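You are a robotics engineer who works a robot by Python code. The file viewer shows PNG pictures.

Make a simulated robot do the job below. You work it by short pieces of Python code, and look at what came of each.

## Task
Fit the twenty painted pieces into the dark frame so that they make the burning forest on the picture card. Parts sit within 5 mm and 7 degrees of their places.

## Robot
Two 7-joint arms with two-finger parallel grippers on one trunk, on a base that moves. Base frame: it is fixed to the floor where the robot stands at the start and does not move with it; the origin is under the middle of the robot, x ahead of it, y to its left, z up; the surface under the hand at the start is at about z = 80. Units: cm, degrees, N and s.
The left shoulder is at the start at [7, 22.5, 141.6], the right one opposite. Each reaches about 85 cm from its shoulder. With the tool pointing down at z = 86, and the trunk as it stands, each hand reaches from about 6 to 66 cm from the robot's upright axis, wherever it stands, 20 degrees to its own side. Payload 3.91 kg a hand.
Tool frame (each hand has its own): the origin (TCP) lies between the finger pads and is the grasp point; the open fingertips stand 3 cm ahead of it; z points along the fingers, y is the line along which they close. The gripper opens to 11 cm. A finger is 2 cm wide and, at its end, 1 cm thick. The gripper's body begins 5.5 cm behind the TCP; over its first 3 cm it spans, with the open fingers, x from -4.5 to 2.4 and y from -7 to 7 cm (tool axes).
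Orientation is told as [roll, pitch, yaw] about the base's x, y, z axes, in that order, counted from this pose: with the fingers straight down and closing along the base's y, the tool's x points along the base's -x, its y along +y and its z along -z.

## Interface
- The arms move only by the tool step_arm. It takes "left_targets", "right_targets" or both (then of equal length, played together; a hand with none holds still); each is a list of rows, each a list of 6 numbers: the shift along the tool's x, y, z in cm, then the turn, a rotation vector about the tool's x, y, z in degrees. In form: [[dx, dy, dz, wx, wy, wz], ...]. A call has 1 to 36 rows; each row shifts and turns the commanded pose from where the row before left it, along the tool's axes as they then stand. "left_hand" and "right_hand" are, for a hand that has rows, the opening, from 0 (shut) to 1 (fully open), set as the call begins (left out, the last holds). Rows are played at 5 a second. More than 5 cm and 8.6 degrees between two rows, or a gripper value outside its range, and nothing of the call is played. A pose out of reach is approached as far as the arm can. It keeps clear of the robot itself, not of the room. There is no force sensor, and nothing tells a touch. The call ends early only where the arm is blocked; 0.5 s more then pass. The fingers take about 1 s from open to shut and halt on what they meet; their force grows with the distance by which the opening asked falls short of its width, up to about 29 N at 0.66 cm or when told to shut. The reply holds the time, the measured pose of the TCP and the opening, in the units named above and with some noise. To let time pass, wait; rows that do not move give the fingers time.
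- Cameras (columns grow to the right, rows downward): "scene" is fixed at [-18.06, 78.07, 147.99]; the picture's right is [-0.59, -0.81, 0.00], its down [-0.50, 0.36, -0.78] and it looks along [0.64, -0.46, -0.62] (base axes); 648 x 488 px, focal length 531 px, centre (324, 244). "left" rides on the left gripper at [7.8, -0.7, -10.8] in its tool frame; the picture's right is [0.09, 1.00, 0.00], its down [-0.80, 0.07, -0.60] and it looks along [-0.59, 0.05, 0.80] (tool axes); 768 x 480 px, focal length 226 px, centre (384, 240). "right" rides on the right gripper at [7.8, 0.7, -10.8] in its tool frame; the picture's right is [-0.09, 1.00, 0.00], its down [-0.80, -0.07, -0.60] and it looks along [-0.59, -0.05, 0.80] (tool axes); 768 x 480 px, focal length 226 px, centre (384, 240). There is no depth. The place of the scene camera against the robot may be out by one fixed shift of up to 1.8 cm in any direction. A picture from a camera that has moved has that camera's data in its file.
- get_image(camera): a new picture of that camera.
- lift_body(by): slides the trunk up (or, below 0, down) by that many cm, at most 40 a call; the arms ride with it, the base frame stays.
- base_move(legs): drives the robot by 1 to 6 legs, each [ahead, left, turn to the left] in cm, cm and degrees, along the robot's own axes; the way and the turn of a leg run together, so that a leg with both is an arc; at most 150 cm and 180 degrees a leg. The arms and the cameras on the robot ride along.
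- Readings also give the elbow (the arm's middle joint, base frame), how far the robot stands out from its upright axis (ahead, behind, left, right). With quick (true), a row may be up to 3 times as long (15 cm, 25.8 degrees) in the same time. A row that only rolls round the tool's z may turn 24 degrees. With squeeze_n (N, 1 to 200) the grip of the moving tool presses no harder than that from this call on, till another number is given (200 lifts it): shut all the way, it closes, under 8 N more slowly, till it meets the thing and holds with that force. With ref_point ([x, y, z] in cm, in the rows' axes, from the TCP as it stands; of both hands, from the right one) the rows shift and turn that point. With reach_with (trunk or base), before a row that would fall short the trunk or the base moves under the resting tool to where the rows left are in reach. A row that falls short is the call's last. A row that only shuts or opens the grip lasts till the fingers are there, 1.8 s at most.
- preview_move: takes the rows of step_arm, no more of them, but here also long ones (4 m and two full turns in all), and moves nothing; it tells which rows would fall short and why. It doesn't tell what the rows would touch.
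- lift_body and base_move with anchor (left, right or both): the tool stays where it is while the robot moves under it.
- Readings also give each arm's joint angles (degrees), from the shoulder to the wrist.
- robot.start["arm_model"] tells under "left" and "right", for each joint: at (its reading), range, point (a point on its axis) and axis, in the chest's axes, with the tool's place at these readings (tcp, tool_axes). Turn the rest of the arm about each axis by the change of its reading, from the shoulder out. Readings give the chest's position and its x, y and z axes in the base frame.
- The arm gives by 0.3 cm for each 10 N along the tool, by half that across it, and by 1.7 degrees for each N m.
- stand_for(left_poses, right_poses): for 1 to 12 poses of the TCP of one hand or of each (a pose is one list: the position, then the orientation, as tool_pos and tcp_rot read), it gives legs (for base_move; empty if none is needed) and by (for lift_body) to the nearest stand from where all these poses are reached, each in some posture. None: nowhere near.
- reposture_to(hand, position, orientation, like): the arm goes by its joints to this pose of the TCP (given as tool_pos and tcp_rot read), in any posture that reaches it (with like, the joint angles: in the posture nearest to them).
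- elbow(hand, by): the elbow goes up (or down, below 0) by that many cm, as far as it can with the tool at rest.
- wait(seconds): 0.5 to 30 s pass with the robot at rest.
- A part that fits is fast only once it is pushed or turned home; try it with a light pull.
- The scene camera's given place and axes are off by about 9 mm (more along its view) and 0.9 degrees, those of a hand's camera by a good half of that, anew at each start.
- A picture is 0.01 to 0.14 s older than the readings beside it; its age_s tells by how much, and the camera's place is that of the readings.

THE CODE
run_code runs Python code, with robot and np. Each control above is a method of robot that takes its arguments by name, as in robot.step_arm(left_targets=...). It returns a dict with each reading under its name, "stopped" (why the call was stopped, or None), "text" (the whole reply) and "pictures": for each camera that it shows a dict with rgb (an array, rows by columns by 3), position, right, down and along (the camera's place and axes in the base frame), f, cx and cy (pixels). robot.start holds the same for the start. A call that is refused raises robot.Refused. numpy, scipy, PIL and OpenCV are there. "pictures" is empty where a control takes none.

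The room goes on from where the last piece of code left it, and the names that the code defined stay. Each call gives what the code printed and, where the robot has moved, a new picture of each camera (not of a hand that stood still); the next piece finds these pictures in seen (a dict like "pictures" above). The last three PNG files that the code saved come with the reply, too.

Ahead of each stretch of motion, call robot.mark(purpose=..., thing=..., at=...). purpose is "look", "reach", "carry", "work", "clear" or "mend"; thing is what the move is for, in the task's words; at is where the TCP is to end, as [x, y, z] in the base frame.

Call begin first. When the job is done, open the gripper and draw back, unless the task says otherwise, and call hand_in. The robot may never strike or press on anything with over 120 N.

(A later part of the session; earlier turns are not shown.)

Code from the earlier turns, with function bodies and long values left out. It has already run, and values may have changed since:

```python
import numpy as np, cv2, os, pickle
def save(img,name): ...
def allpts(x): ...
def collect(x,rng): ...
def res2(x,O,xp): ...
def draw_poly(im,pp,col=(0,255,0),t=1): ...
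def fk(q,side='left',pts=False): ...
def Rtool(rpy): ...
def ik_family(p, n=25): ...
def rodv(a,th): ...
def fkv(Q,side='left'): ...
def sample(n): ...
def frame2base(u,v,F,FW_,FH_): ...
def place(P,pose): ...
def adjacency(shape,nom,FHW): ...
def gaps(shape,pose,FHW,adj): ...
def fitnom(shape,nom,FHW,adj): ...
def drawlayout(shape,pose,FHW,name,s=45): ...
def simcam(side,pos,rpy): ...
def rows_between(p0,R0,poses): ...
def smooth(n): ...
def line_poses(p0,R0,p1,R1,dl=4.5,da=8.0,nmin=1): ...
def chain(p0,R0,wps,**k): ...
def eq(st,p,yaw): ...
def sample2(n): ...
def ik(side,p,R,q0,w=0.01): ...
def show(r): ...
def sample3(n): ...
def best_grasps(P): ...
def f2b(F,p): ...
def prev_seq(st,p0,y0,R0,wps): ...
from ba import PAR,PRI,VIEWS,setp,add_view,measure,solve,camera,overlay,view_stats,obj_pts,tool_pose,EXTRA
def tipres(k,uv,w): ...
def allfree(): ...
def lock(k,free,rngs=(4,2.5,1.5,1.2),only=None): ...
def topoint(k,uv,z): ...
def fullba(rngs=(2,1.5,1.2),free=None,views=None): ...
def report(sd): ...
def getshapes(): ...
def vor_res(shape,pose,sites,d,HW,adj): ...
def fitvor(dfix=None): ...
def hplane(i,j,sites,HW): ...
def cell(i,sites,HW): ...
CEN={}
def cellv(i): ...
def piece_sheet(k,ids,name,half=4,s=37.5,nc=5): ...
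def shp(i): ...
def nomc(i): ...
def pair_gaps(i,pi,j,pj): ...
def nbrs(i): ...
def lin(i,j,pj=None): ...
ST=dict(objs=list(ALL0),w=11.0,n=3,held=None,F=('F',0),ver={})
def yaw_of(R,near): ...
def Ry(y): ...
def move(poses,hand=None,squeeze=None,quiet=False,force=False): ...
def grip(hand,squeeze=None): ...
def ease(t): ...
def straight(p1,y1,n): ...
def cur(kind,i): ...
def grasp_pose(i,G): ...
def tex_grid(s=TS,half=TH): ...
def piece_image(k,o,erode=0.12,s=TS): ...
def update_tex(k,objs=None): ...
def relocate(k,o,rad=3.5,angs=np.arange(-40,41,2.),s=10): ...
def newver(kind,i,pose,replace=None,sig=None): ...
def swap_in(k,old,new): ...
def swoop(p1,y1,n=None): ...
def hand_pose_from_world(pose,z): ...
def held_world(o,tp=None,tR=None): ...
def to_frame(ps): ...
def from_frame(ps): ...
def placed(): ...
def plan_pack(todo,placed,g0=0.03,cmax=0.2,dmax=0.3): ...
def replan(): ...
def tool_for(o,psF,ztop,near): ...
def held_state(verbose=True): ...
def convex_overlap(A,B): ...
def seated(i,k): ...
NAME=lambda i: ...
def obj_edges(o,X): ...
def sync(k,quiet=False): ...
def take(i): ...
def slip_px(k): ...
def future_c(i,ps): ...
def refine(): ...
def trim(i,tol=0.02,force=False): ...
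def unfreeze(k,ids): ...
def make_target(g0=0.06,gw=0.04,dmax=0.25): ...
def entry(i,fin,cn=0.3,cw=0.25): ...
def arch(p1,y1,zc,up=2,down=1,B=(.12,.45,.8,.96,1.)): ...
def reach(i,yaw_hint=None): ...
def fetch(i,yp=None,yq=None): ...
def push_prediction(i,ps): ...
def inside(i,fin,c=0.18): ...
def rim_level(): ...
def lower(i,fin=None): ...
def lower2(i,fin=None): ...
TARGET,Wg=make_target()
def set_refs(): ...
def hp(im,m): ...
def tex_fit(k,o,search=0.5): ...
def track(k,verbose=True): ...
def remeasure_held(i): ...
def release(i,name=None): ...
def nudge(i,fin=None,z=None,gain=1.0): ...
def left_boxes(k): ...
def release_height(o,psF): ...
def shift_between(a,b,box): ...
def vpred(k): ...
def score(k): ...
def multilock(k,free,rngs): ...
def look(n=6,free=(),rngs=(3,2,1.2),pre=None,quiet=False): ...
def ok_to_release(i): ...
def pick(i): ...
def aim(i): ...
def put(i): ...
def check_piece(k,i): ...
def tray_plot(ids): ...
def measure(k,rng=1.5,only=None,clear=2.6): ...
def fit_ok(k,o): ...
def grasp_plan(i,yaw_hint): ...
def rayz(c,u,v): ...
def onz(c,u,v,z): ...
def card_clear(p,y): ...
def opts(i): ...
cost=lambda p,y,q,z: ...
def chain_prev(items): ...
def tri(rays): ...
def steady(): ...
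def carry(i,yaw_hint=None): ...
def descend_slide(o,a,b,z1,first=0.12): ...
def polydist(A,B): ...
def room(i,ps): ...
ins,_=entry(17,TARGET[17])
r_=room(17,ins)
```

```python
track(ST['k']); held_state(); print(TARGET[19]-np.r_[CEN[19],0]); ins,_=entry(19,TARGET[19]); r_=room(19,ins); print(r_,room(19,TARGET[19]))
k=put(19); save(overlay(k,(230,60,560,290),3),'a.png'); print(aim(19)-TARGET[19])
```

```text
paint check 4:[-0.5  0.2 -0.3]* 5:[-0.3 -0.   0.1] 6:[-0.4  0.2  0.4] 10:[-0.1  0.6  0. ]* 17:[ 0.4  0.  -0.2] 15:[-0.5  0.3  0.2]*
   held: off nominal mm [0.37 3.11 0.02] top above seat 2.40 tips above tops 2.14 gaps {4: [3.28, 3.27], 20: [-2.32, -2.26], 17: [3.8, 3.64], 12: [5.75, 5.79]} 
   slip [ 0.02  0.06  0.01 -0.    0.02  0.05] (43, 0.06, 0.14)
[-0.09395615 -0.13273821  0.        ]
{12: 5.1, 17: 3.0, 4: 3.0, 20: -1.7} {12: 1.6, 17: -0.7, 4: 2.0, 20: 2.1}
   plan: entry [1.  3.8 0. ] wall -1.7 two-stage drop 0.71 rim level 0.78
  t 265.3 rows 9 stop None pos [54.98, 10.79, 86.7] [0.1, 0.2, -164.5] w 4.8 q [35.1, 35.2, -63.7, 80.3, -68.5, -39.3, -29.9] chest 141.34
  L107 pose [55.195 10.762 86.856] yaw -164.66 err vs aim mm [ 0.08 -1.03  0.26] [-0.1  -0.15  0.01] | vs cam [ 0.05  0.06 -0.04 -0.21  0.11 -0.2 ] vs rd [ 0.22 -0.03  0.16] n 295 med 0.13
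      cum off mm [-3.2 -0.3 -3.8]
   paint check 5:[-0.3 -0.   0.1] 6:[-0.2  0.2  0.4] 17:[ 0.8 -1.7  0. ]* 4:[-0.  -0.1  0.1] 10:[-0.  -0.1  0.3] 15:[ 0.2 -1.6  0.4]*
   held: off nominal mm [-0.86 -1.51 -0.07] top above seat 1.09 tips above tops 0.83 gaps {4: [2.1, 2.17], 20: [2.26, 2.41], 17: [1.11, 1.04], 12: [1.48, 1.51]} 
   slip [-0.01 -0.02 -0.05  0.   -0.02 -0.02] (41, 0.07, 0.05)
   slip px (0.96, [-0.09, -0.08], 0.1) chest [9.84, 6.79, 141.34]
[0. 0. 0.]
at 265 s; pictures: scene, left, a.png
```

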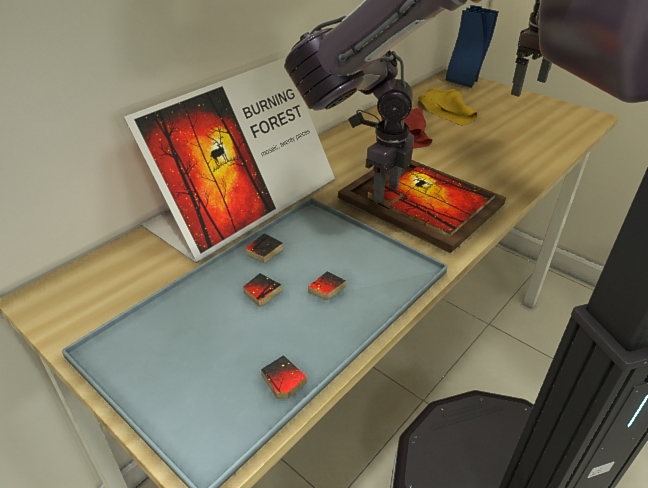

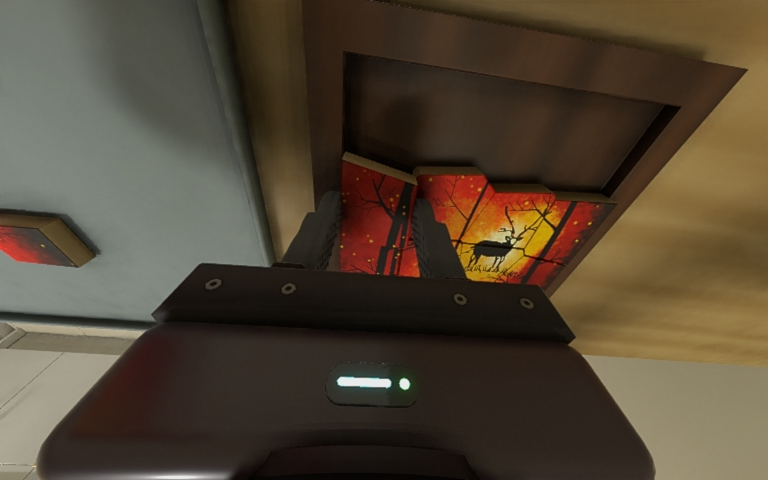

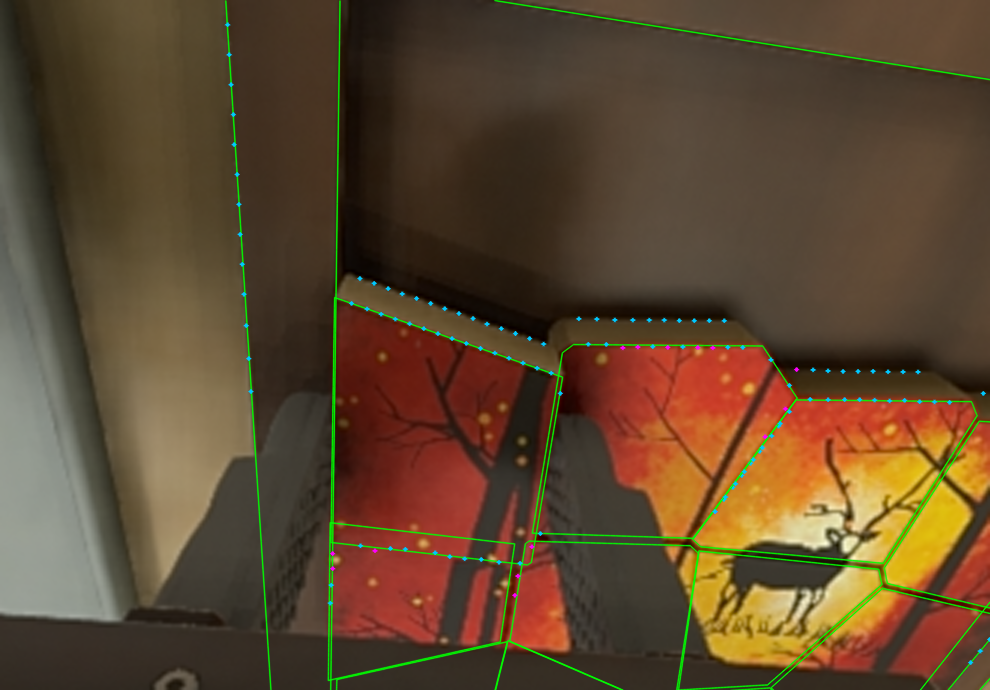

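```python
k=nudge(19,np.r_[CEN[19]+[-0.16,-0.14],0])
if ok_to_release(19): k=release(19)
save(overlay(k,(230,60,560,290),3),'a.png')
```

```text
t 266.1 rows 4 stop None pos [54.8, 10.78, 86.46] [0.0, 0.2, -164.5] w 4.8 q [34.9, 35.1, -64.0, 79.8, -67.8, -39.4, -30.4] chest 141.34
  L108 pose [55.101 10.784 86.5  ] yaw -164.67 err vs aim mm [-0.25  0.26  0.22] [-0.08 -0.14 -0.07] | vs cam [ 0.21  0.06  0.06 -0.11  0.1  -0.15] vs rd [0.3  0.   0.04] n 300 med 0.16
      cum off mm [-3.5  0.  -3.6]
   paint check 5:[-0.3 -0.   0.1] 6:[-0.2  0.3  0. ] 4:[-0.6 -0.   0.3]* 10:[ 0.  -0.1  0.5] 17:[-0.  0.  0.] 15:[-0.  0.  0.]
   held: off nominal mm [-1.76 -1.33 -0.12] top above seat 0.73 tips above tops 0.47 gaps {4: [1.66, 2.04], 20: [2.05, 2.26], 17: [1.32, 1.29], 12: [1.02, 1.06]} 
   slip [-0.   -0.01 -0.11  0.   -0.11 -0.04] (45, 0.12, 0.13)
   slip px (0.96, [-0.09, -0.09], 0.1) chest [9.85, 6.8, 141.34]
   release ok? True off target [-0.82 -0.   -0.12] above release height 0.02
  t 267.1 rows 1 stop None pos [54.75, 10.74, 86.44] [0.0, 0.2, -164.5] w 5.77 q [34.9, 35.0, -64.0, 79.8, -67.8, -39.3, -30.4] chest 141.34
  L109 pose [55.05  10.731 86.481] yaw -164.66 err vs aim mm [-0.51 -0.51 -0.18] [0.02 0.03 0.01] | vs cam [ 0.21  0.05  0.06 -0.08  0.07 -0.14] vs rd [ 0.3  -0.01  0.04] n 290 med 0.13
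      cum off mm [-4.  -0.5 -3.7]
   paint check 5:[-0.2 -0.   0.1] 6:[-0.1  0.3  0.2] 10:[ 0.  -0.2  0.8] 17:[ 0.  -0.  -0.2] 15:[ 0.  0. -0.] 4:[-0.  -0.1  0. ] 19:[-0.2  2.2 -0.1]*
   SEATED 19 off nominal mm [-2.33 -1.5   0.08] gaps {4: [1.18, 1.4], 20: [2.31, 2.31], 17: [1.25, 1.05], 12: [0.51, 0.54]} dz,tilt [-0.    0.15  0.32] +- [0.49 4.97 0.63] (27, 0.16, 0.0)
at 267 s; pictures: scene, left, a.png
```

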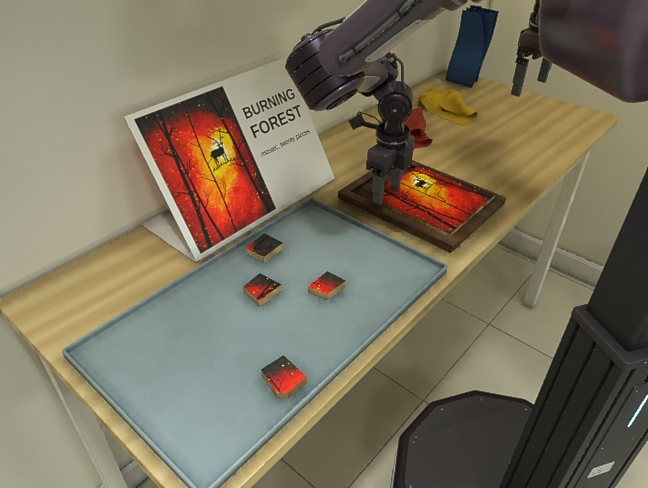

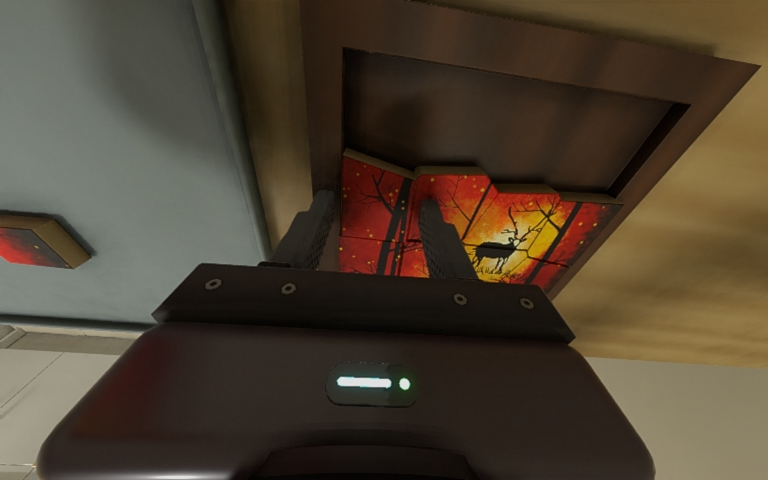

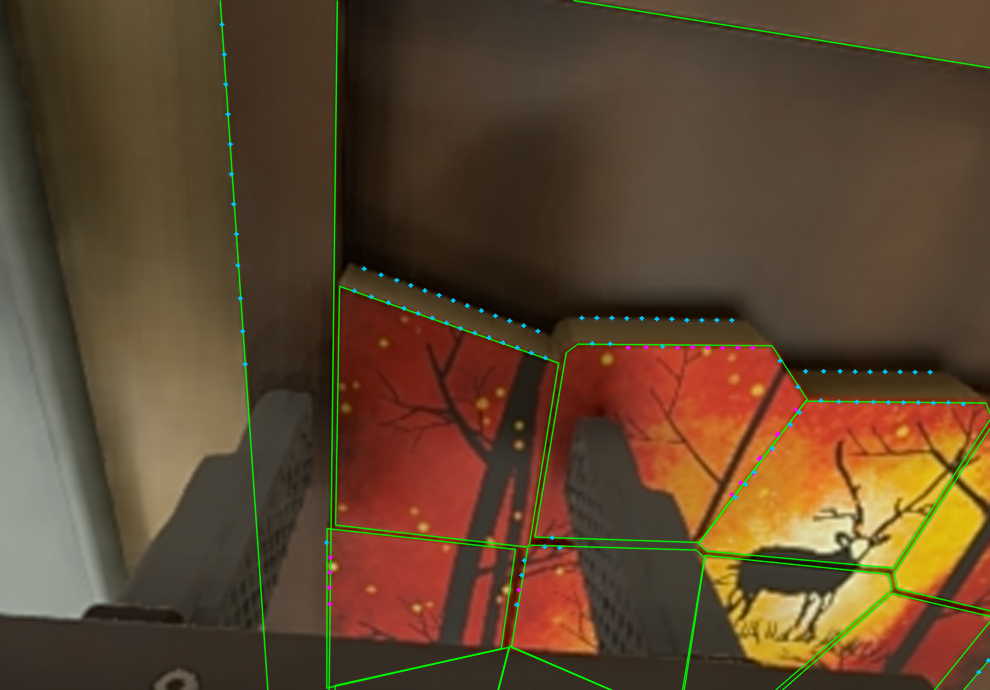

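```python
refine(); print({j:((q-np.r_[CEN[j],0])*[10,10,1]).round(1).tolist() for j,q in placed().items()})
for j in (3,16,13,7): print(j,((TARGET[j]-np.r_[CEN[j],0])*10).round(1),room(j,TARGET[j]))
fetch(3)
```

```text
model T [1.639] ztray [82.123] zrim [82.214] zfr [83.032] Fdim [25.987 19.533  1.976  0.8  ] tile [25.993 19.478] he [ 0.42  0.07  0.5  -0.34  0.14 -0.27  0.   -0.52 -0.78]
{1: [0.0, -1.2, -0.1], 12: [-1.6, -1.3, 0.1], 5: [-1.3, -0.5, 0.0], 8: [-0.4, -0.9, 0.3], 9: [-0.6, -0.8, 0.1], 6: [-1.9, -0.1, 0.2], 11: [0.2, -2.2, -0.3], 2: [-0.9, 0.1, -0.2], 14: [-0.3, -1.5, -0.1], 0: [-1.2, -0.5, 0.1], 18: [-0.4, -1.2, -0.2], 10: [-0.9, 0.1, -0.5], 17: [-0.3, -1.7, -0.4], 15: [-0.2, -0.8, -0.0], 4: [-2.4, 0.3, 0.3], 19: [-2.2, -1.6, 0.1]}
3 [-1.4 -0.2  0. ] {5: 0.9, 15: -0.2, 22: 0.6, 23: 2.0}
16 [-1.5 -0.4  0. ] {5: 4.8, 17: -0.6, 15: -0.2, 23: 2.0}
13 [-1.5 -0.9  0. ] {17: -0.2, 19: 4.6, 23: 1.9}
7 [-1.5 -1.3  0. ] {17: 0.5, 19: 1.8, 20: 2.1, 23: 2.0}
  t 269.9 rows 13 stop None pos [56.46, 41.47, 86.48] [-0.3, -0.2, -161.0] w 7.38 q [20.6, 70.9, -59.1, 80.7, -50.9, -12.3, -53.7] chest 141.34
  L110 pose [56.678 41.418 86.495] yaw -161.06 err vs aim mm [2.05 1.89 0.22] [ 0.23  0.26 -0.08] | vs cam [ 0.16  0.01  0.04 -0.13  0.09 -0.06] vs rd [ 0.22 -0.05  0.02] n 257 med 0.21
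      cum off mm [-2.1  1.4 -3.5]
   piece 3 edges fit [-0.  0. -0.] (65, 0.08, 0.02)
  t 270.8 rows 4 stop None pos [56.11, 41.22, 84.84] [-0.1, 0.0, -161.0] w 7.38 q [19.9, 69.0, -59.7, 78.7, -48.8, -12.5, -54.7] chest 141.34
  L111 pose [56.435 41.039 84.953] yaw -161.07 err vs aim mm [-0.38 -1.91  0.81] [-0.08 -0.09 -0.08] | vs cam [ 0.07  0.12  0.1  -0.15 -0.03 -0.03] vs rd [ 0.32 -0.18  0.11] n 253 med 0.17
      cum off mm [-2.4 -0.5 -2.7]
   trim mm [ 0.38  1.91 -0.81] 0.08
  t 272.7 rows 1 stop None pos [56.06, 41.24, 84.83] [0.1, 0.1, -160.5] w 5.77 q [19.7, 69.1, -59.6, 78.8, -48.6, -12.5, -54.3] chest 141.35
  L112 pose [56.447 41.049 84.934] yaw -160.70 err vs aim mm [ 0.12  0.1  -0.2 ] [-0.09 -0.02  0.36] | vs cam [ 0.14  0.1   0.04 -0.12  0.   -0.09] vs rd [ 0.39 -0.19  0.1 ] n 247 med 0.16
      cum off mm [-2.3 -0.4 -2.9]
   gripped: w 5.77 (plan 5.87) true depth 0.52 shift [ 0.13 -0.13 -0.66] (56, 0.08, 0.0)
  t 277.7 rows 20 stop None pos [63.46, -1.67, 88.08] [0.1, 0.4, -74.0] w 5.77 q [46.0, 6.5, -50.7, 40.3, -65.7, -48.7, 40.6] chest 141.44
  L113 pose [63.493 -1.641 88.137] yaw -74.02 err vs aim mm [-3.87  1.86  0.06] [ 0.13 -0.23 -0.4 ] | vs cam [ 0.01  0.06  0.06 -0.3  -0.25 -0.03] vs rd [0.03 0.03 0.06] n 416 med 0.16
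      cum off mm [-6.2  1.5 -2.8]
      starts [302, 302, 210, 300, 287]
   held: off nominal mm [ 1.57  4.37 -0.36] top above seat 2.30 tips above tops 2.11 gaps {22: [5.03, 5.34], 5: [4.11, 4.41], 15: [-1.25, -1.19], 23: [-1.16, -0.87]} 
   slip [ 0.01 -0.01  0.03  0.    0.07  0.02] (41, 0.06, 0.05)
   slip px (0.95, [0.01, 0.11], 0.25) chest [9.81, 6.73, 141.44]
at 278 s; pictures: scene, left, a.png, b.png
```

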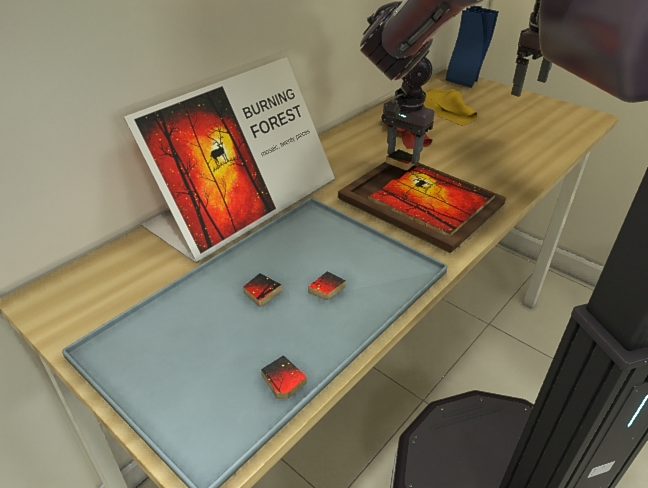

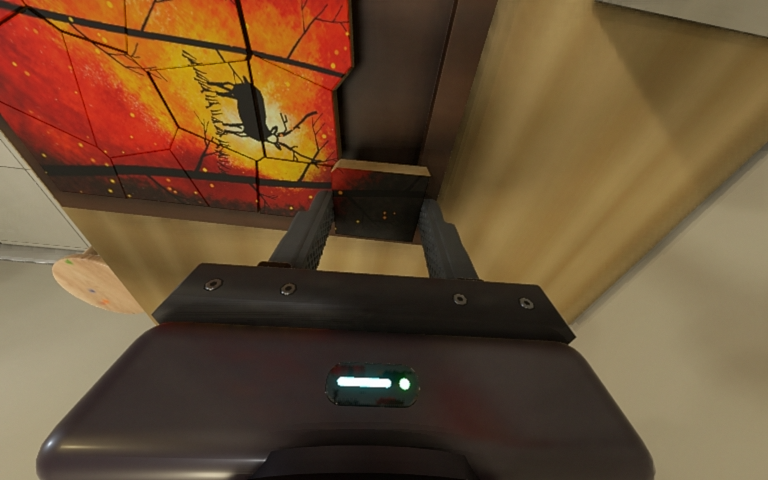

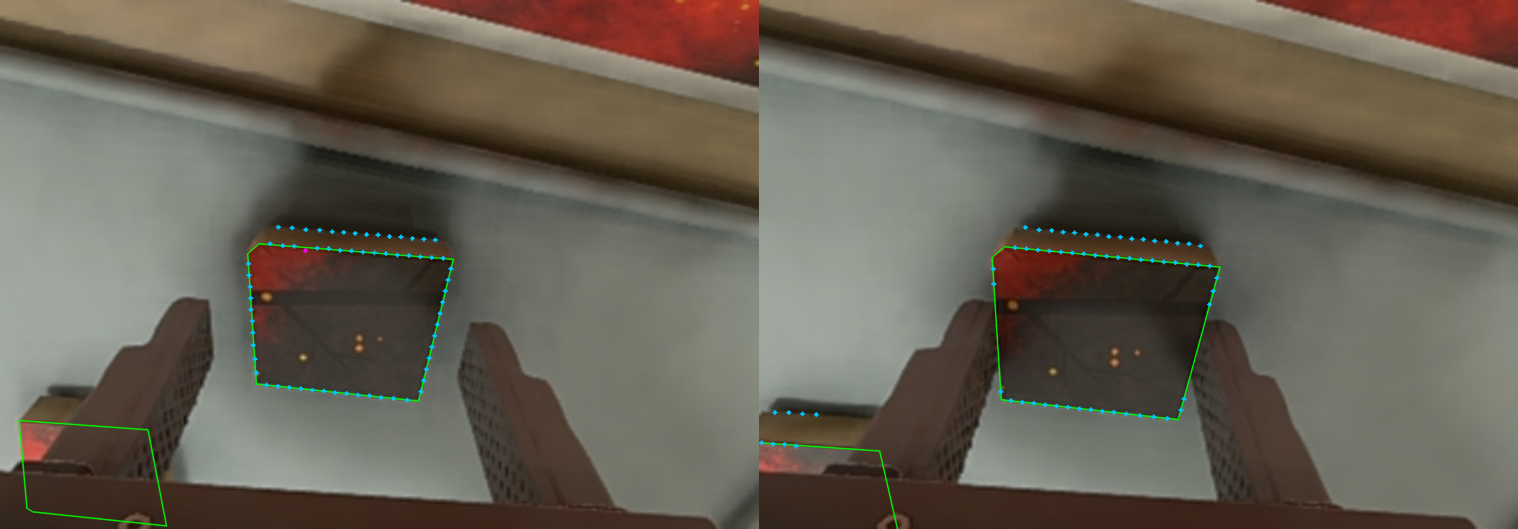

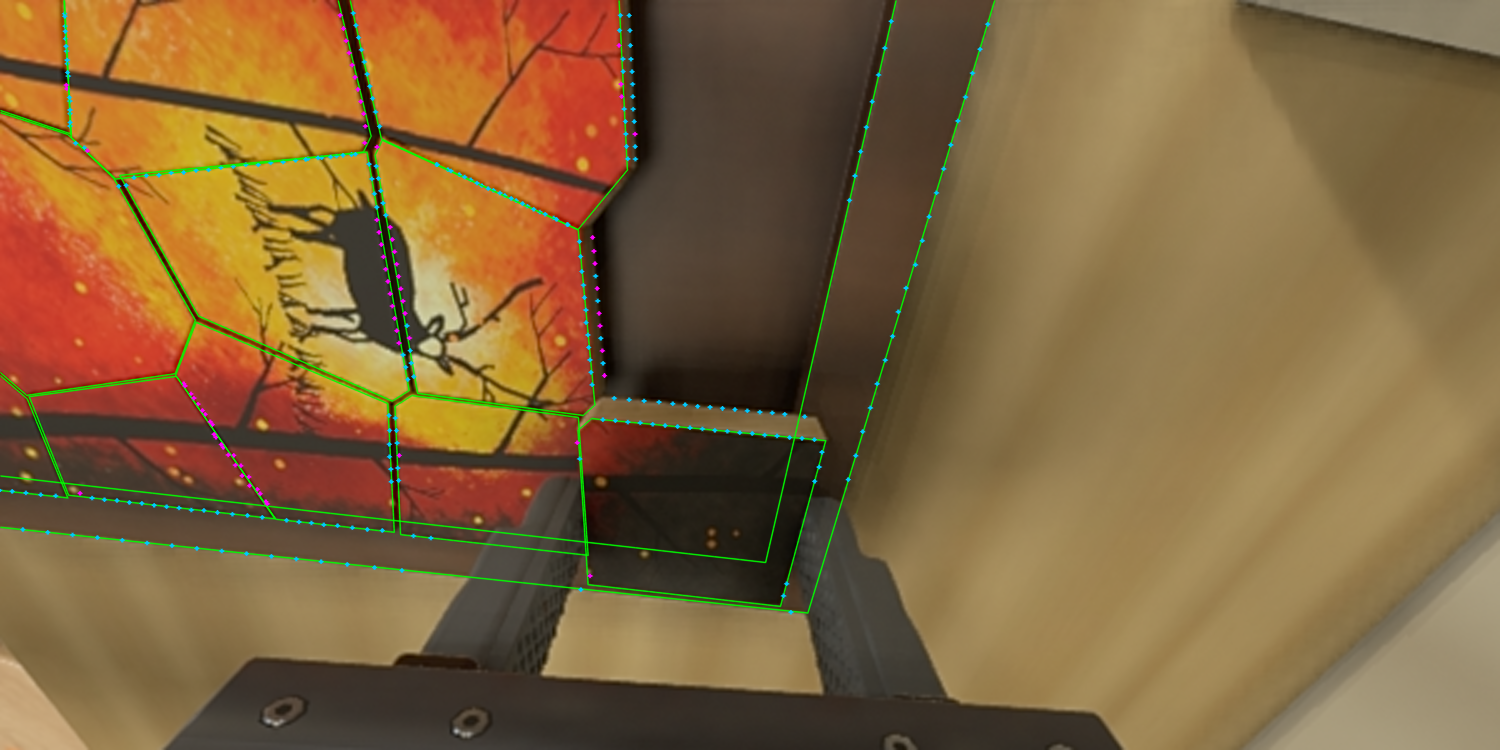

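```python
track(ST['k']); held_state(); ins,_=entry(3,aim(3)); print(room(3,ins),room(3,inside(3,aim(3))),room(3,aim(3)))
k=put(3); save(overlay(k,(230,60,560,290),3),'a.png'); print(aim(3)-TARGET[3])
```

```text
paint check 12:[-0.2  0.1  0.1] 5:[-0.2 -0.  -0.2] 9:[-0.2  0.5 -0.2]* 6:[-0.   0.4  0. ]* 2:[-0.4 -0.1  0.1] 14:[-0.3  0.6 -0.2]* 0:[-0.5  0.2 -0.1]* 10:[ 0.1 -0.1  0.4] 17:[0.1 0.4 0.2] 15:[-0.1  0.4  0.1]*
   held: off nominal mm [ 1.53  4.36 -0.41] top above seat 2.29 tips above tops 2.10 gaps {22: [5.0, 5.35], 5: [4.05, 4.39], 15: [-0.98, -0.91], 23: [-1.14, -0.81]} 
   slip [ 0.01 -0.01  0.04  0.    0.07  0.02] (41, 0.06, 0.05)
{5: 6.9, 15: 3.0, 22: 2.5, 23: -3.9} {5: 1.0, 15: -0.8, 22: 1.8, 23: 2.0} {5: 1.0, 15: -0.4, 22: 1.2, 23: 2.0}
   plan: entry [5.9 1.3 0. ] wall -3.9 two-stage drop 0.64 rim level 0.78
  t 279.7 rows 10 stop None pos [63.21, -2.16, 86.79] [0.1, 0.4, -73.4] w 5.77 q [45.9, 5.1, -51.5, 37.4, -62.6, -47.8, 38.6] chest 141.44
  L114 pose [63.232 -2.11  86.844] yaw -73.69 err vs aim mm [-0.59 -0.78 -0.59] [ 0.25  0.1  -0.03] | vs cam [ 0.02 -0.02 -0.11 -0.27 -0.01 -0.27] vs rd [0.02 0.05 0.05] n 398 med 0.22
      cum off mm [-6.8  0.7 -3.5]
      starts [281, 282, 175, 221, 267]
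   paint check 12:[-0.1  0.1 -0.1] 5:[-0.2  0.   0. ] 2:[-0.5 -0.   0.1]* 10:[ 0.2 -0.1  0.3] 17:[0.4 0.5 0. ]* 9:[-0.4  0.  -0.1]* 6:[ 0.   0.1 -0.1] 14:[-0.4  0.2 -0.3] 0:[-0.1  0.1 -0.1] 15:[-1.3  0.2 -0.1]*
   held: off nominal mm [-2.17  0.75  0.05] top above seat 1.01 tips above tops 0.82 gaps {22: [1.62, 1.52], 5: [0.3, 0.28], 15: [0.13, 0.14], 23: [2.77, 2.69]} 
   slip [ 0.01 -0.01  0.1   0.    0.13 -0.27] (56, 0.07, 0.07)
   slip px (0.94, [0.0, 0.12], 0.2) chest [9.81, 6.71, 141.44]
[-7.10542736e-15  6.43344430e-02  0.00000000e+00]
at 280 s; pictures: scene, left, a.png
```

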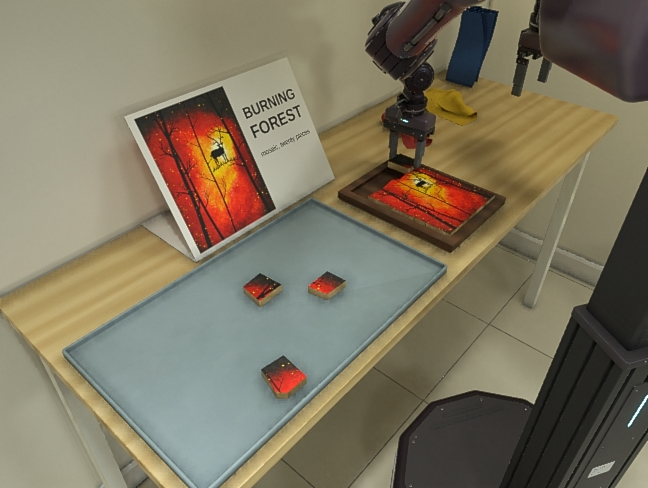

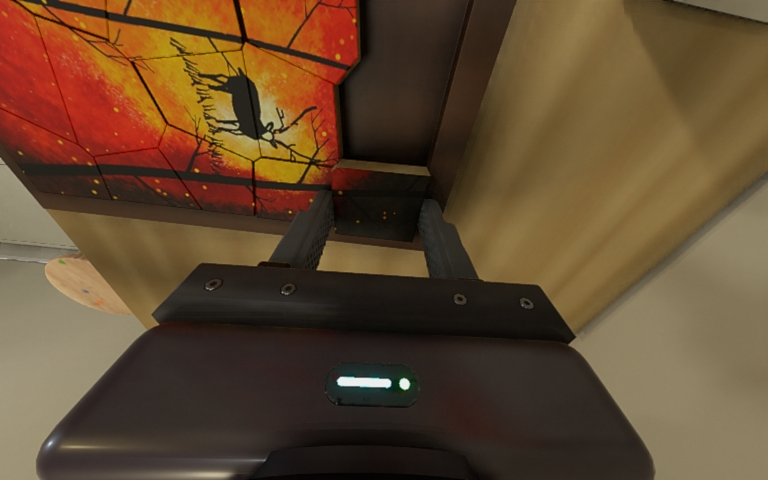

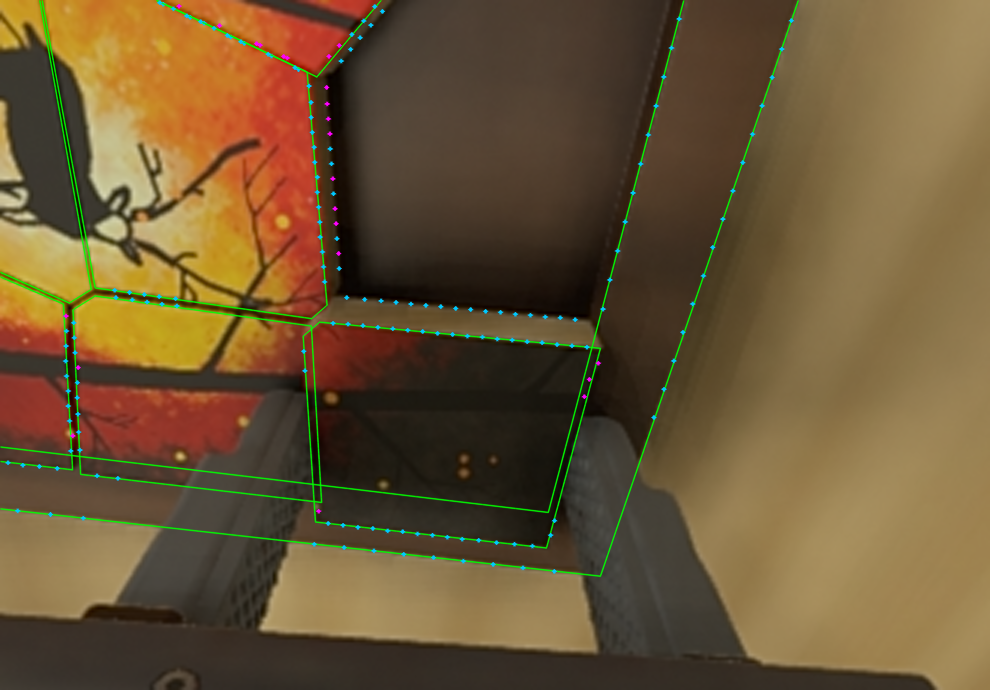

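```python
k=nudge(3,aim(3))
if ok_to_release(3): k=release(3)
save(overlay(k,(230,60,560,290),3),'a.png')
```

```text
t 280.6 rows 4 stop None pos [63.21, -2.22, 86.45] [0.1, 0.4, -73.4] w 5.77 q [46.2, 4.5, -51.8, 35.8, -61.5, -47.3, 37.5] chest 141.44
  L115 pose [63.349 -2.147 86.479] yaw -73.69 err vs aim mm [ 0.37 -0.57  0.02] [0.14 0.09 0.04] | vs cam [-0.1   0.18 -0.03 -0.29  0.03 -0.28] vs rd [0.14 0.07 0.03] n 420 med 0.15
      cum off mm [-6.4  0.4 -3.4]
      starts [318, 295, 323, 340, 226]
   paint check 12:[-0.1  0.3  0. ] 5:[-0.2  0.2  0.1] 10:[0.2 0.1 0.3] 6:[ 0.   0.2 -0.1] 14:[-0.4  0.3 -0.2] 0:[-0.1  0.2 -0.1] 2:[-0.1  0.   0. ] 17:[0.  0.2 0. ] 9:[-0.1  0.  -0. ] 15:[ 0.   0.2 -0. ]
   held: off nominal mm [-0.97 -0.14  0.01] top above seat 0.64 tips above tops 0.45 gaps {22: [0.7, 0.65], 5: [1.42, 1.44], 15: [1.61, 1.63], 23: [1.55, 1.51]} 
   slip [ 0.01  0.01  0.07  0.    0.08 -0.39] (54, 0.06, 0.06)
   slip px (0.94, [0.0, 0.09], 0.16) chest [9.81, 6.71, 141.44]
   release ok? True off target [0.47 0.09 0.01] above release height 0.00
  t 281.4 rows 1 stop None pos [63.18, -2.18, 86.41] [0.0, 0.1, -73.5] w 6.75 q [45.9, 4.8, -51.7, 36.4, -61.5, -47.0, 37.5] chest 141.44
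  L116 pose [63.326 -2.113 86.446] yaw -73.72 err vs aim mm [-0.24  0.34 -0.33] [-0.35 -0.01 -0.03] | vs cam [-0.07  0.18  0.07 -0.2   0.02 -0.17] vs rd [0.15 0.07 0.04] n 412 med 0.17
      cum off mm [-6.6  0.8 -3.7]
      starts [278, 225, 330, 330, 208]
   paint check 12:[-0.   0.3 -0. ] 5:[-0.2  0.3  0.1] 10:[0.2 0.1 0.3] 6:[-0.   0.2 -0.1] 14:[-0.4  0.3 -0.2] 0:[-0.1  0.3 -0.1] 2:[-0.1  0.1  0. ] 17:[0.  0.2 0. ] 9:[-0.1  0.  -0. ] 15:[ 0.   0.2 -0. ] 3:[ 0.9  0.3 -0.1]*
   SEATED 3 off nominal mm [-0.96  0.7   0.12] gaps {22: [1.59, 1.43], 5: [1.53, 1.46], 15: [1.05, 1.06], 23: [1.59, 1.45]} dz,tilt [-0.03 -0.67  0.55] +- [0.02 0.25 0.5 ] (58, 0.16, 0.17)
at 281 s; pictures: scene, left, a.png
```

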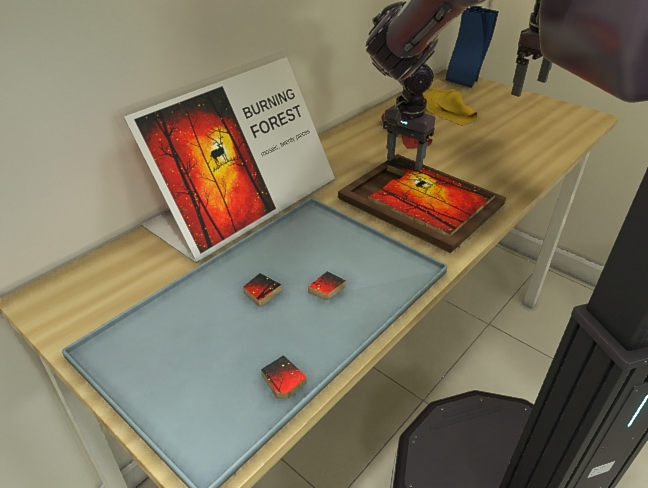

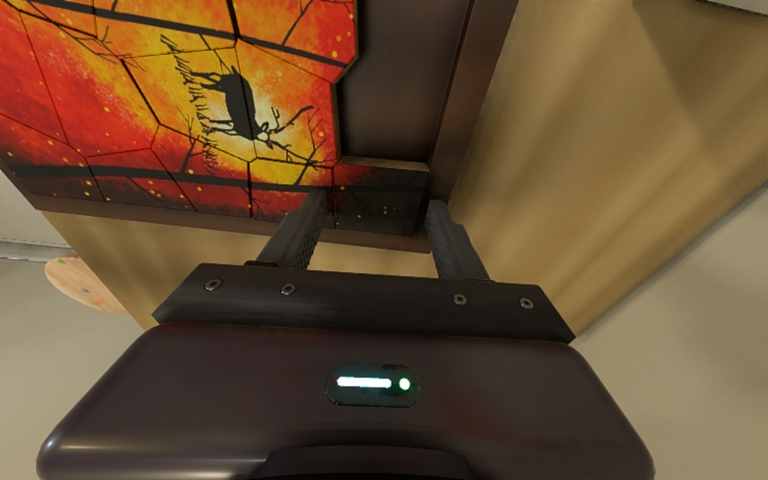

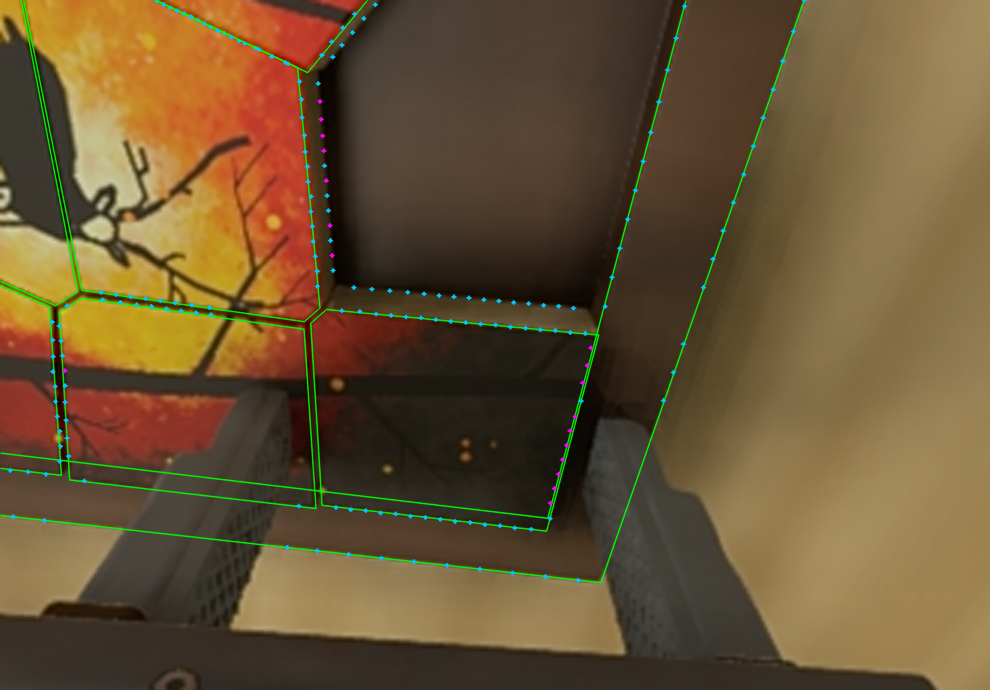

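```python
refine(); ins,_=entry(16,TARGET[16]); print((ins-TARGET[16]).round(2),room(16,ins),room(16,TARGET[16])); fetch(16)
```

```text
model T [1.639] ztray [82.119] zrim [82.209] zfr [83.028] Fdim [25.989 19.529  1.976  0.8  ] tile [25.989 19.478] he [ 0.42  0.07  0.5  -0.35  0.14 -0.26  0.   -0.49 -0.76]
[0.75 0.33 0.  ] {17: 3.0, 3: 3.0, 23: -5.5} {5: 4.8, 17: -0.5, 15: 0.9, 3: 0.0, 23: 2.0}
  t 286.8 rows 22 stop None pos [27.17, 54.59, 86.52] [-0.2, 0.0, -81.5] w 7.47 q [-32.8, 93.6, -68.0, 99.2, 10.9, -6.0, 26.7] chest 141.46
  L117 pose [27.365 54.693 86.608] yaw -81.41 err vs aim mm [-0.59 -0.67  1.39] [0.08 0.16 0.61] | vs cam [ 0.    0.09  0.03  0.02 -0.08  0.08] vs rd [0.2  0.1  0.09] n 79 med 0.11
      cum off mm [-7.3  0.1 -2.2]
   piece 16 edges fit [ 0.    0.   -0.01] (63, 0.09, 0.06)
  t 287.9 rows 4 stop None pos [27.15, 54.57, 84.8] [0.2, -0.1, -82.2] w 7.45 q [-32.1, 90.0, -67.2, 95.8, 9.7, -5.8, 24.6] chest 141.46
  L118 pose [27.379 54.733 84.928] yaw -82.26 err vs aim mm [-0.47 -0.29  0.59] [ 0.09 -0.22 -0.23] | vs cam [-0.03  0.12  0.07  0.04 -0.02  0.06] vs rd [0.23 0.16 0.13] n 84 med 0.10
      cum off mm [-7.7 -0.2 -1.7]
   trim mm [ 0.47  0.29 -0.59] 0.23
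  t 289.5 rows 1 stop None pos [27.11, 54.54, 84.75] [0.2, 0.0, -82.2] w 5.89 q [-32.1, 89.9, -67.1, 95.8, 9.5, -6.0, 24.6] chest 141.46
  L119 pose [27.275 54.729 84.875] yaw -82.24 err vs aim mm [-1.04 -0.04 -0.53] [ 0.24 -0.04  0.02] | vs cam [ 0.03  0.09 -0.05  0.25 -0.14  0.07] vs rd [0.17 0.19 0.12] n 69 med 0.09
      cum off mm [-8.7 -0.3 -2.2]
   gripped: w 5.89 (plan 5.99) true depth 0.57 shift [-0.14 -0.02  0.02] (53, 0.1, 0.02)
  t 295.2 rows 24 stop None pos [62.47, 3.14, 88.1] [-0.3, -0.1, -74.0] w 5.89 q [41.0, 15.6, -49.7, 52.7, -70.3, -47.7, 44.8] chest 141.55
  L120 pose [62.564  3.231 88.17 ] yaw -73.98 err vs aim mm [-1.49 -1.03  0.98] [-0.22  0.27 -0.49] | vs cam [-0.15  0.16  0.07 -0.16 -0.11 -0.11] vs rd [0.09 0.09 0.07] n 415 med 0.13
      cum off mm [-10.2  -1.3  -1.2]
      starts [312, 169, 324, 321, 249]
   held: off nominal mm [ 4.18  2.22 -0.44] top above seat 2.38 tips above tops 2.14 gaps {3: [2.14, 2.8], 15: [6.92, 6.95], 17: [2.02, 2.14], 23: [-3.79, -3.46]} 
   slip [ 0.   -0.    0.05 -0.   -0.07  0.35] (53, 0.11, 0.11)
   slip px (0.94, [0.0, -0.05], 0.08) chest [9.84, 6.7, 141.55]
at 295 s; pictures: scene, left, a.png, b.png
```

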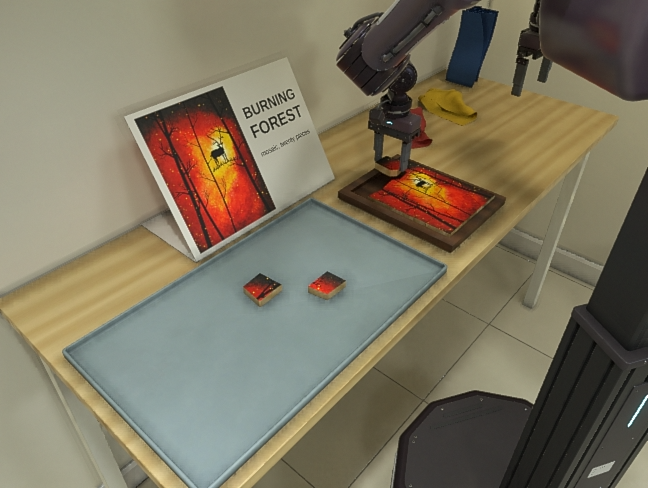

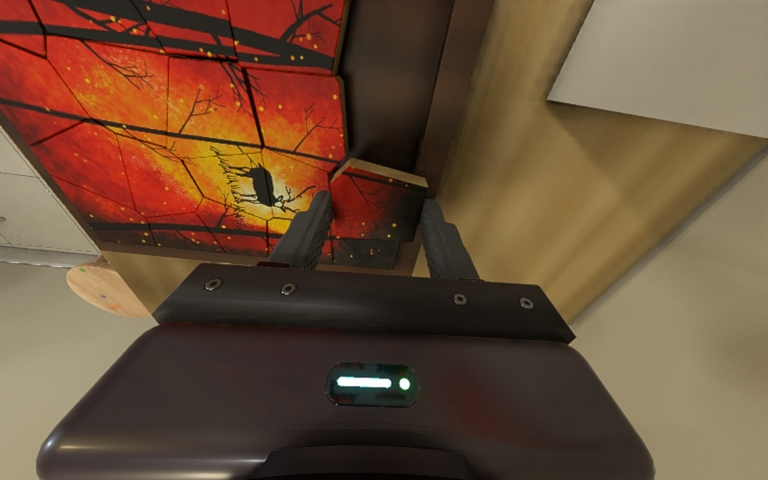

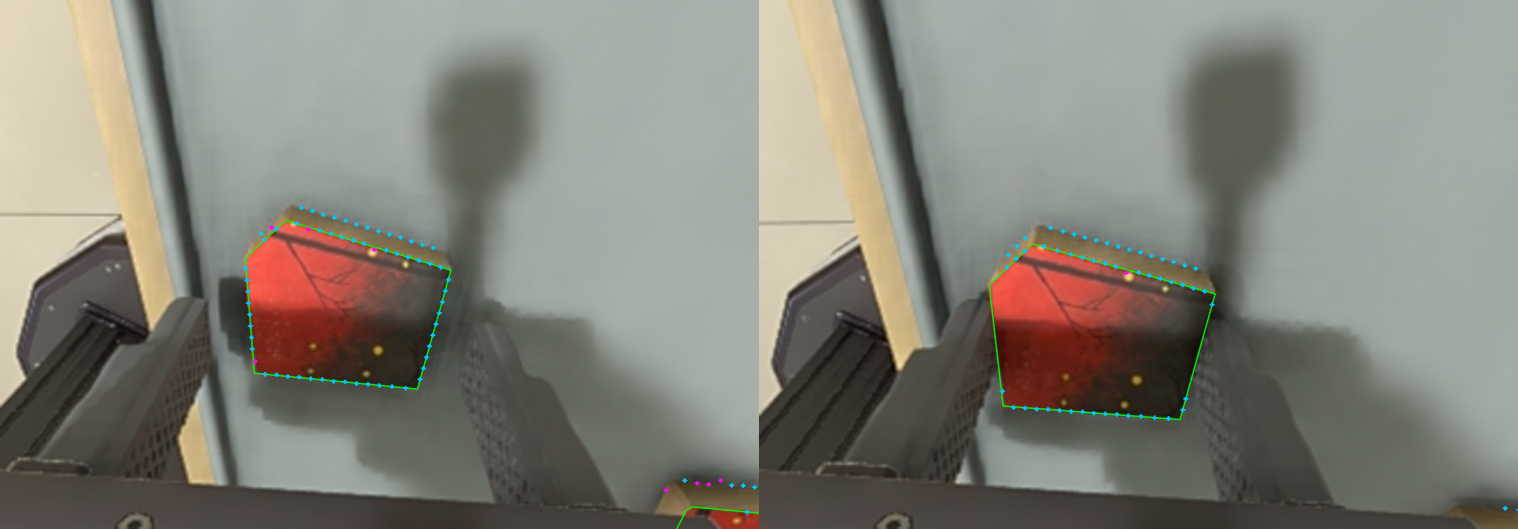

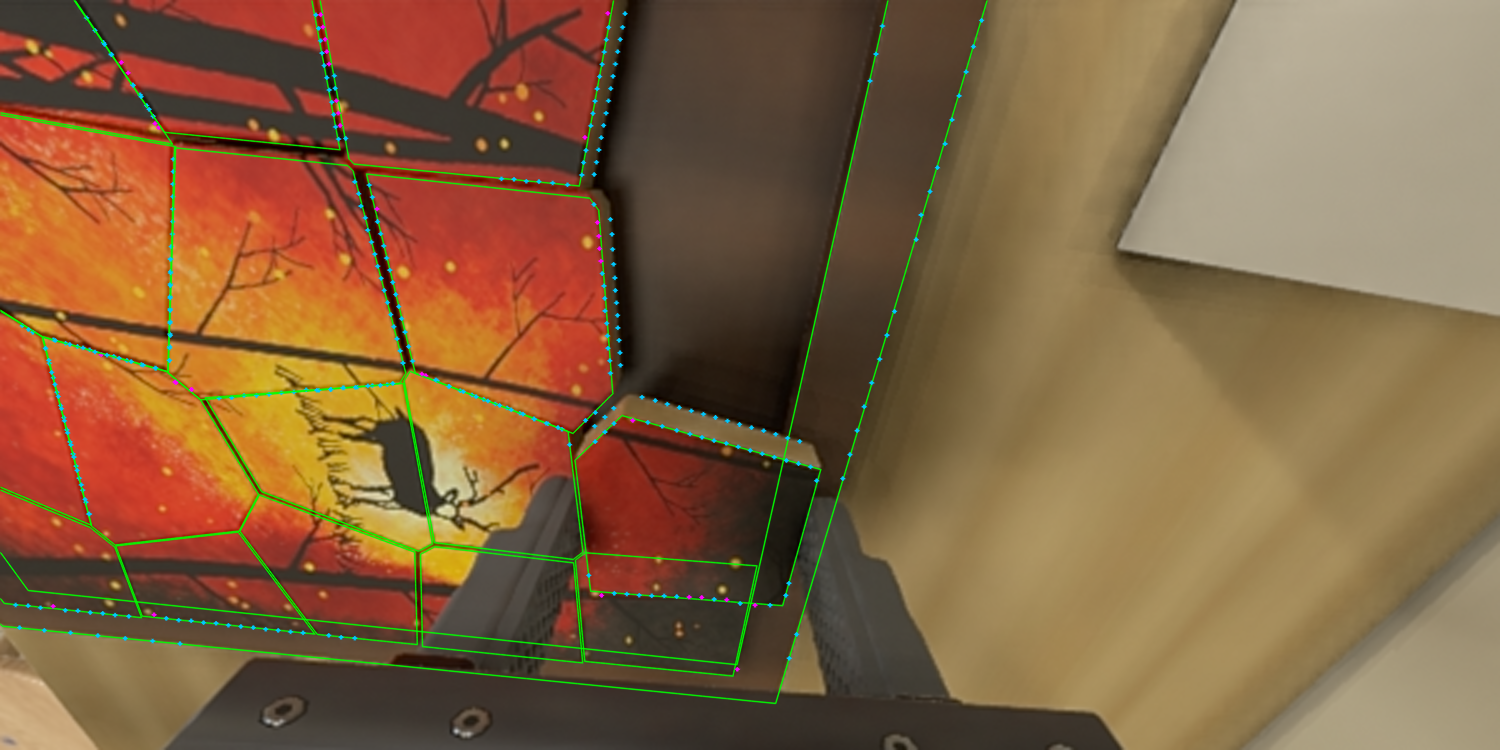

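```python
track(ST['k']); held_state(); ins,_=entry(16,aim(16)); print(room(16,ins),room(16,inside(16,aim(16))),room(16,aim(16)))
k=put(16); save(overlay(k,(230,60,560,290),3),'a.png'); print(aim(16)-TARGET[16])
```

```text
paint check 1:[0.1 0.5 0.2]* 12:[-0.   0.4  0.2]* 11:[-0.5  1.   0.2]* 18:[-0.1  1.1  0.2]* 10:[0.2 0.2 0.6] 4:[0.1 0.4 0.4] 19:[-0.1 -0.6 -0. ]* 6:[0.  0.4 0.1] 14:[-0.4  0.  -0.1] 0:[-0.4  0.3  0.2]* 2:[0.3 0.1 0.2] 17:[0.1 0.4 0.2]* 9:[0.  0.2 0. ] 15:[-0.   0.4  0.3]* 3:[0.6 0.3 0.3]*
   held: off nominal mm [ 4.4   2.75 -0.32] top above seat 2.39 tips above tops 2.15 gaps {3: [2.41, 3.26], 15: [7.03, 7.16], 17: [1.97, 2.12], 23: [-3.97, -3.73]} 
   slip [ 0.    0.    0.05 -0.   -0.07  0.35] (53, 0.11, 0.11)
{17: 3.0, 3: 3.1, 23: -5.6} {5: 4.8, 17: -0.4, 15: 0.9, 3: -0.2, 23: 2.0} {5: 4.8, 17: -0.4, 15: 0.9, 3: -0.2, 23: 2.0}
   plan: entry [7.6 3.7 0. ] wall -5.6 two-stage drop 0.69 rim level 0.78
  t 297.3 rows 10 stop None pos [61.96, 2.82, 86.78] [0.3, -0.2, -73.4] w 5.89 q [40.2, 14.9, -51.0, 51.9, -66.8, -47.7, 43.6] chest 141.55
  L121 pose [62.099  2.817 86.845] yaw -73.32 err vs aim mm [ 0.36 -0.18 -0.02] [ 0.01 -0.22  0.22] | vs cam [-0.09  0.27  0.05  0.    0.13  0.07] vs rd [ 0.14 -0.    0.06] n 365 med 0.14
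      cum off mm [-9.8 -0.9 -1.2]
      starts [251, 147, 249, 286, 214]
   paint check 10:[0.4 0.5 0.7]* 6:[0.4 0.7 0.3]* 14:[-0.4 -0.2  0.1]* 2:[0.6 0.2 0.4]* 9:[0.3 0.1 0.4] 1:[-0.2 -0.2  0.3] 12:[0.  0.2 0.2] 18:[-0.1 -0.   0.2] 19:[-0.1  0.3  0.1] 0:[0.2 0.1 0.4] 17:[0.  0.4 0.2] 15:[0.2 0.5 0.2]* 3:[ 0.3  0.  -0.2]
   held: off nominal mm [-0.98 -0.53 -0.  ] top above seat 1.06 tips above tops 0.82 gaps {3: [-0.41, 0.13], 15: [0.97, 1.06], 17: [0.02, 0.09], 23: [1.53, 1.53]} 
   slip [-0.    0.01 -0.15 -0.01  0.04  0.66] (50, 0.12, 0.08)
   slip px (0.94, [-0.01, -0.06], 0.11) chest [9.83, 6.71, 141.55]
[0. 0. 0.]
at 297 s; pictures: scene, left, a.png
```

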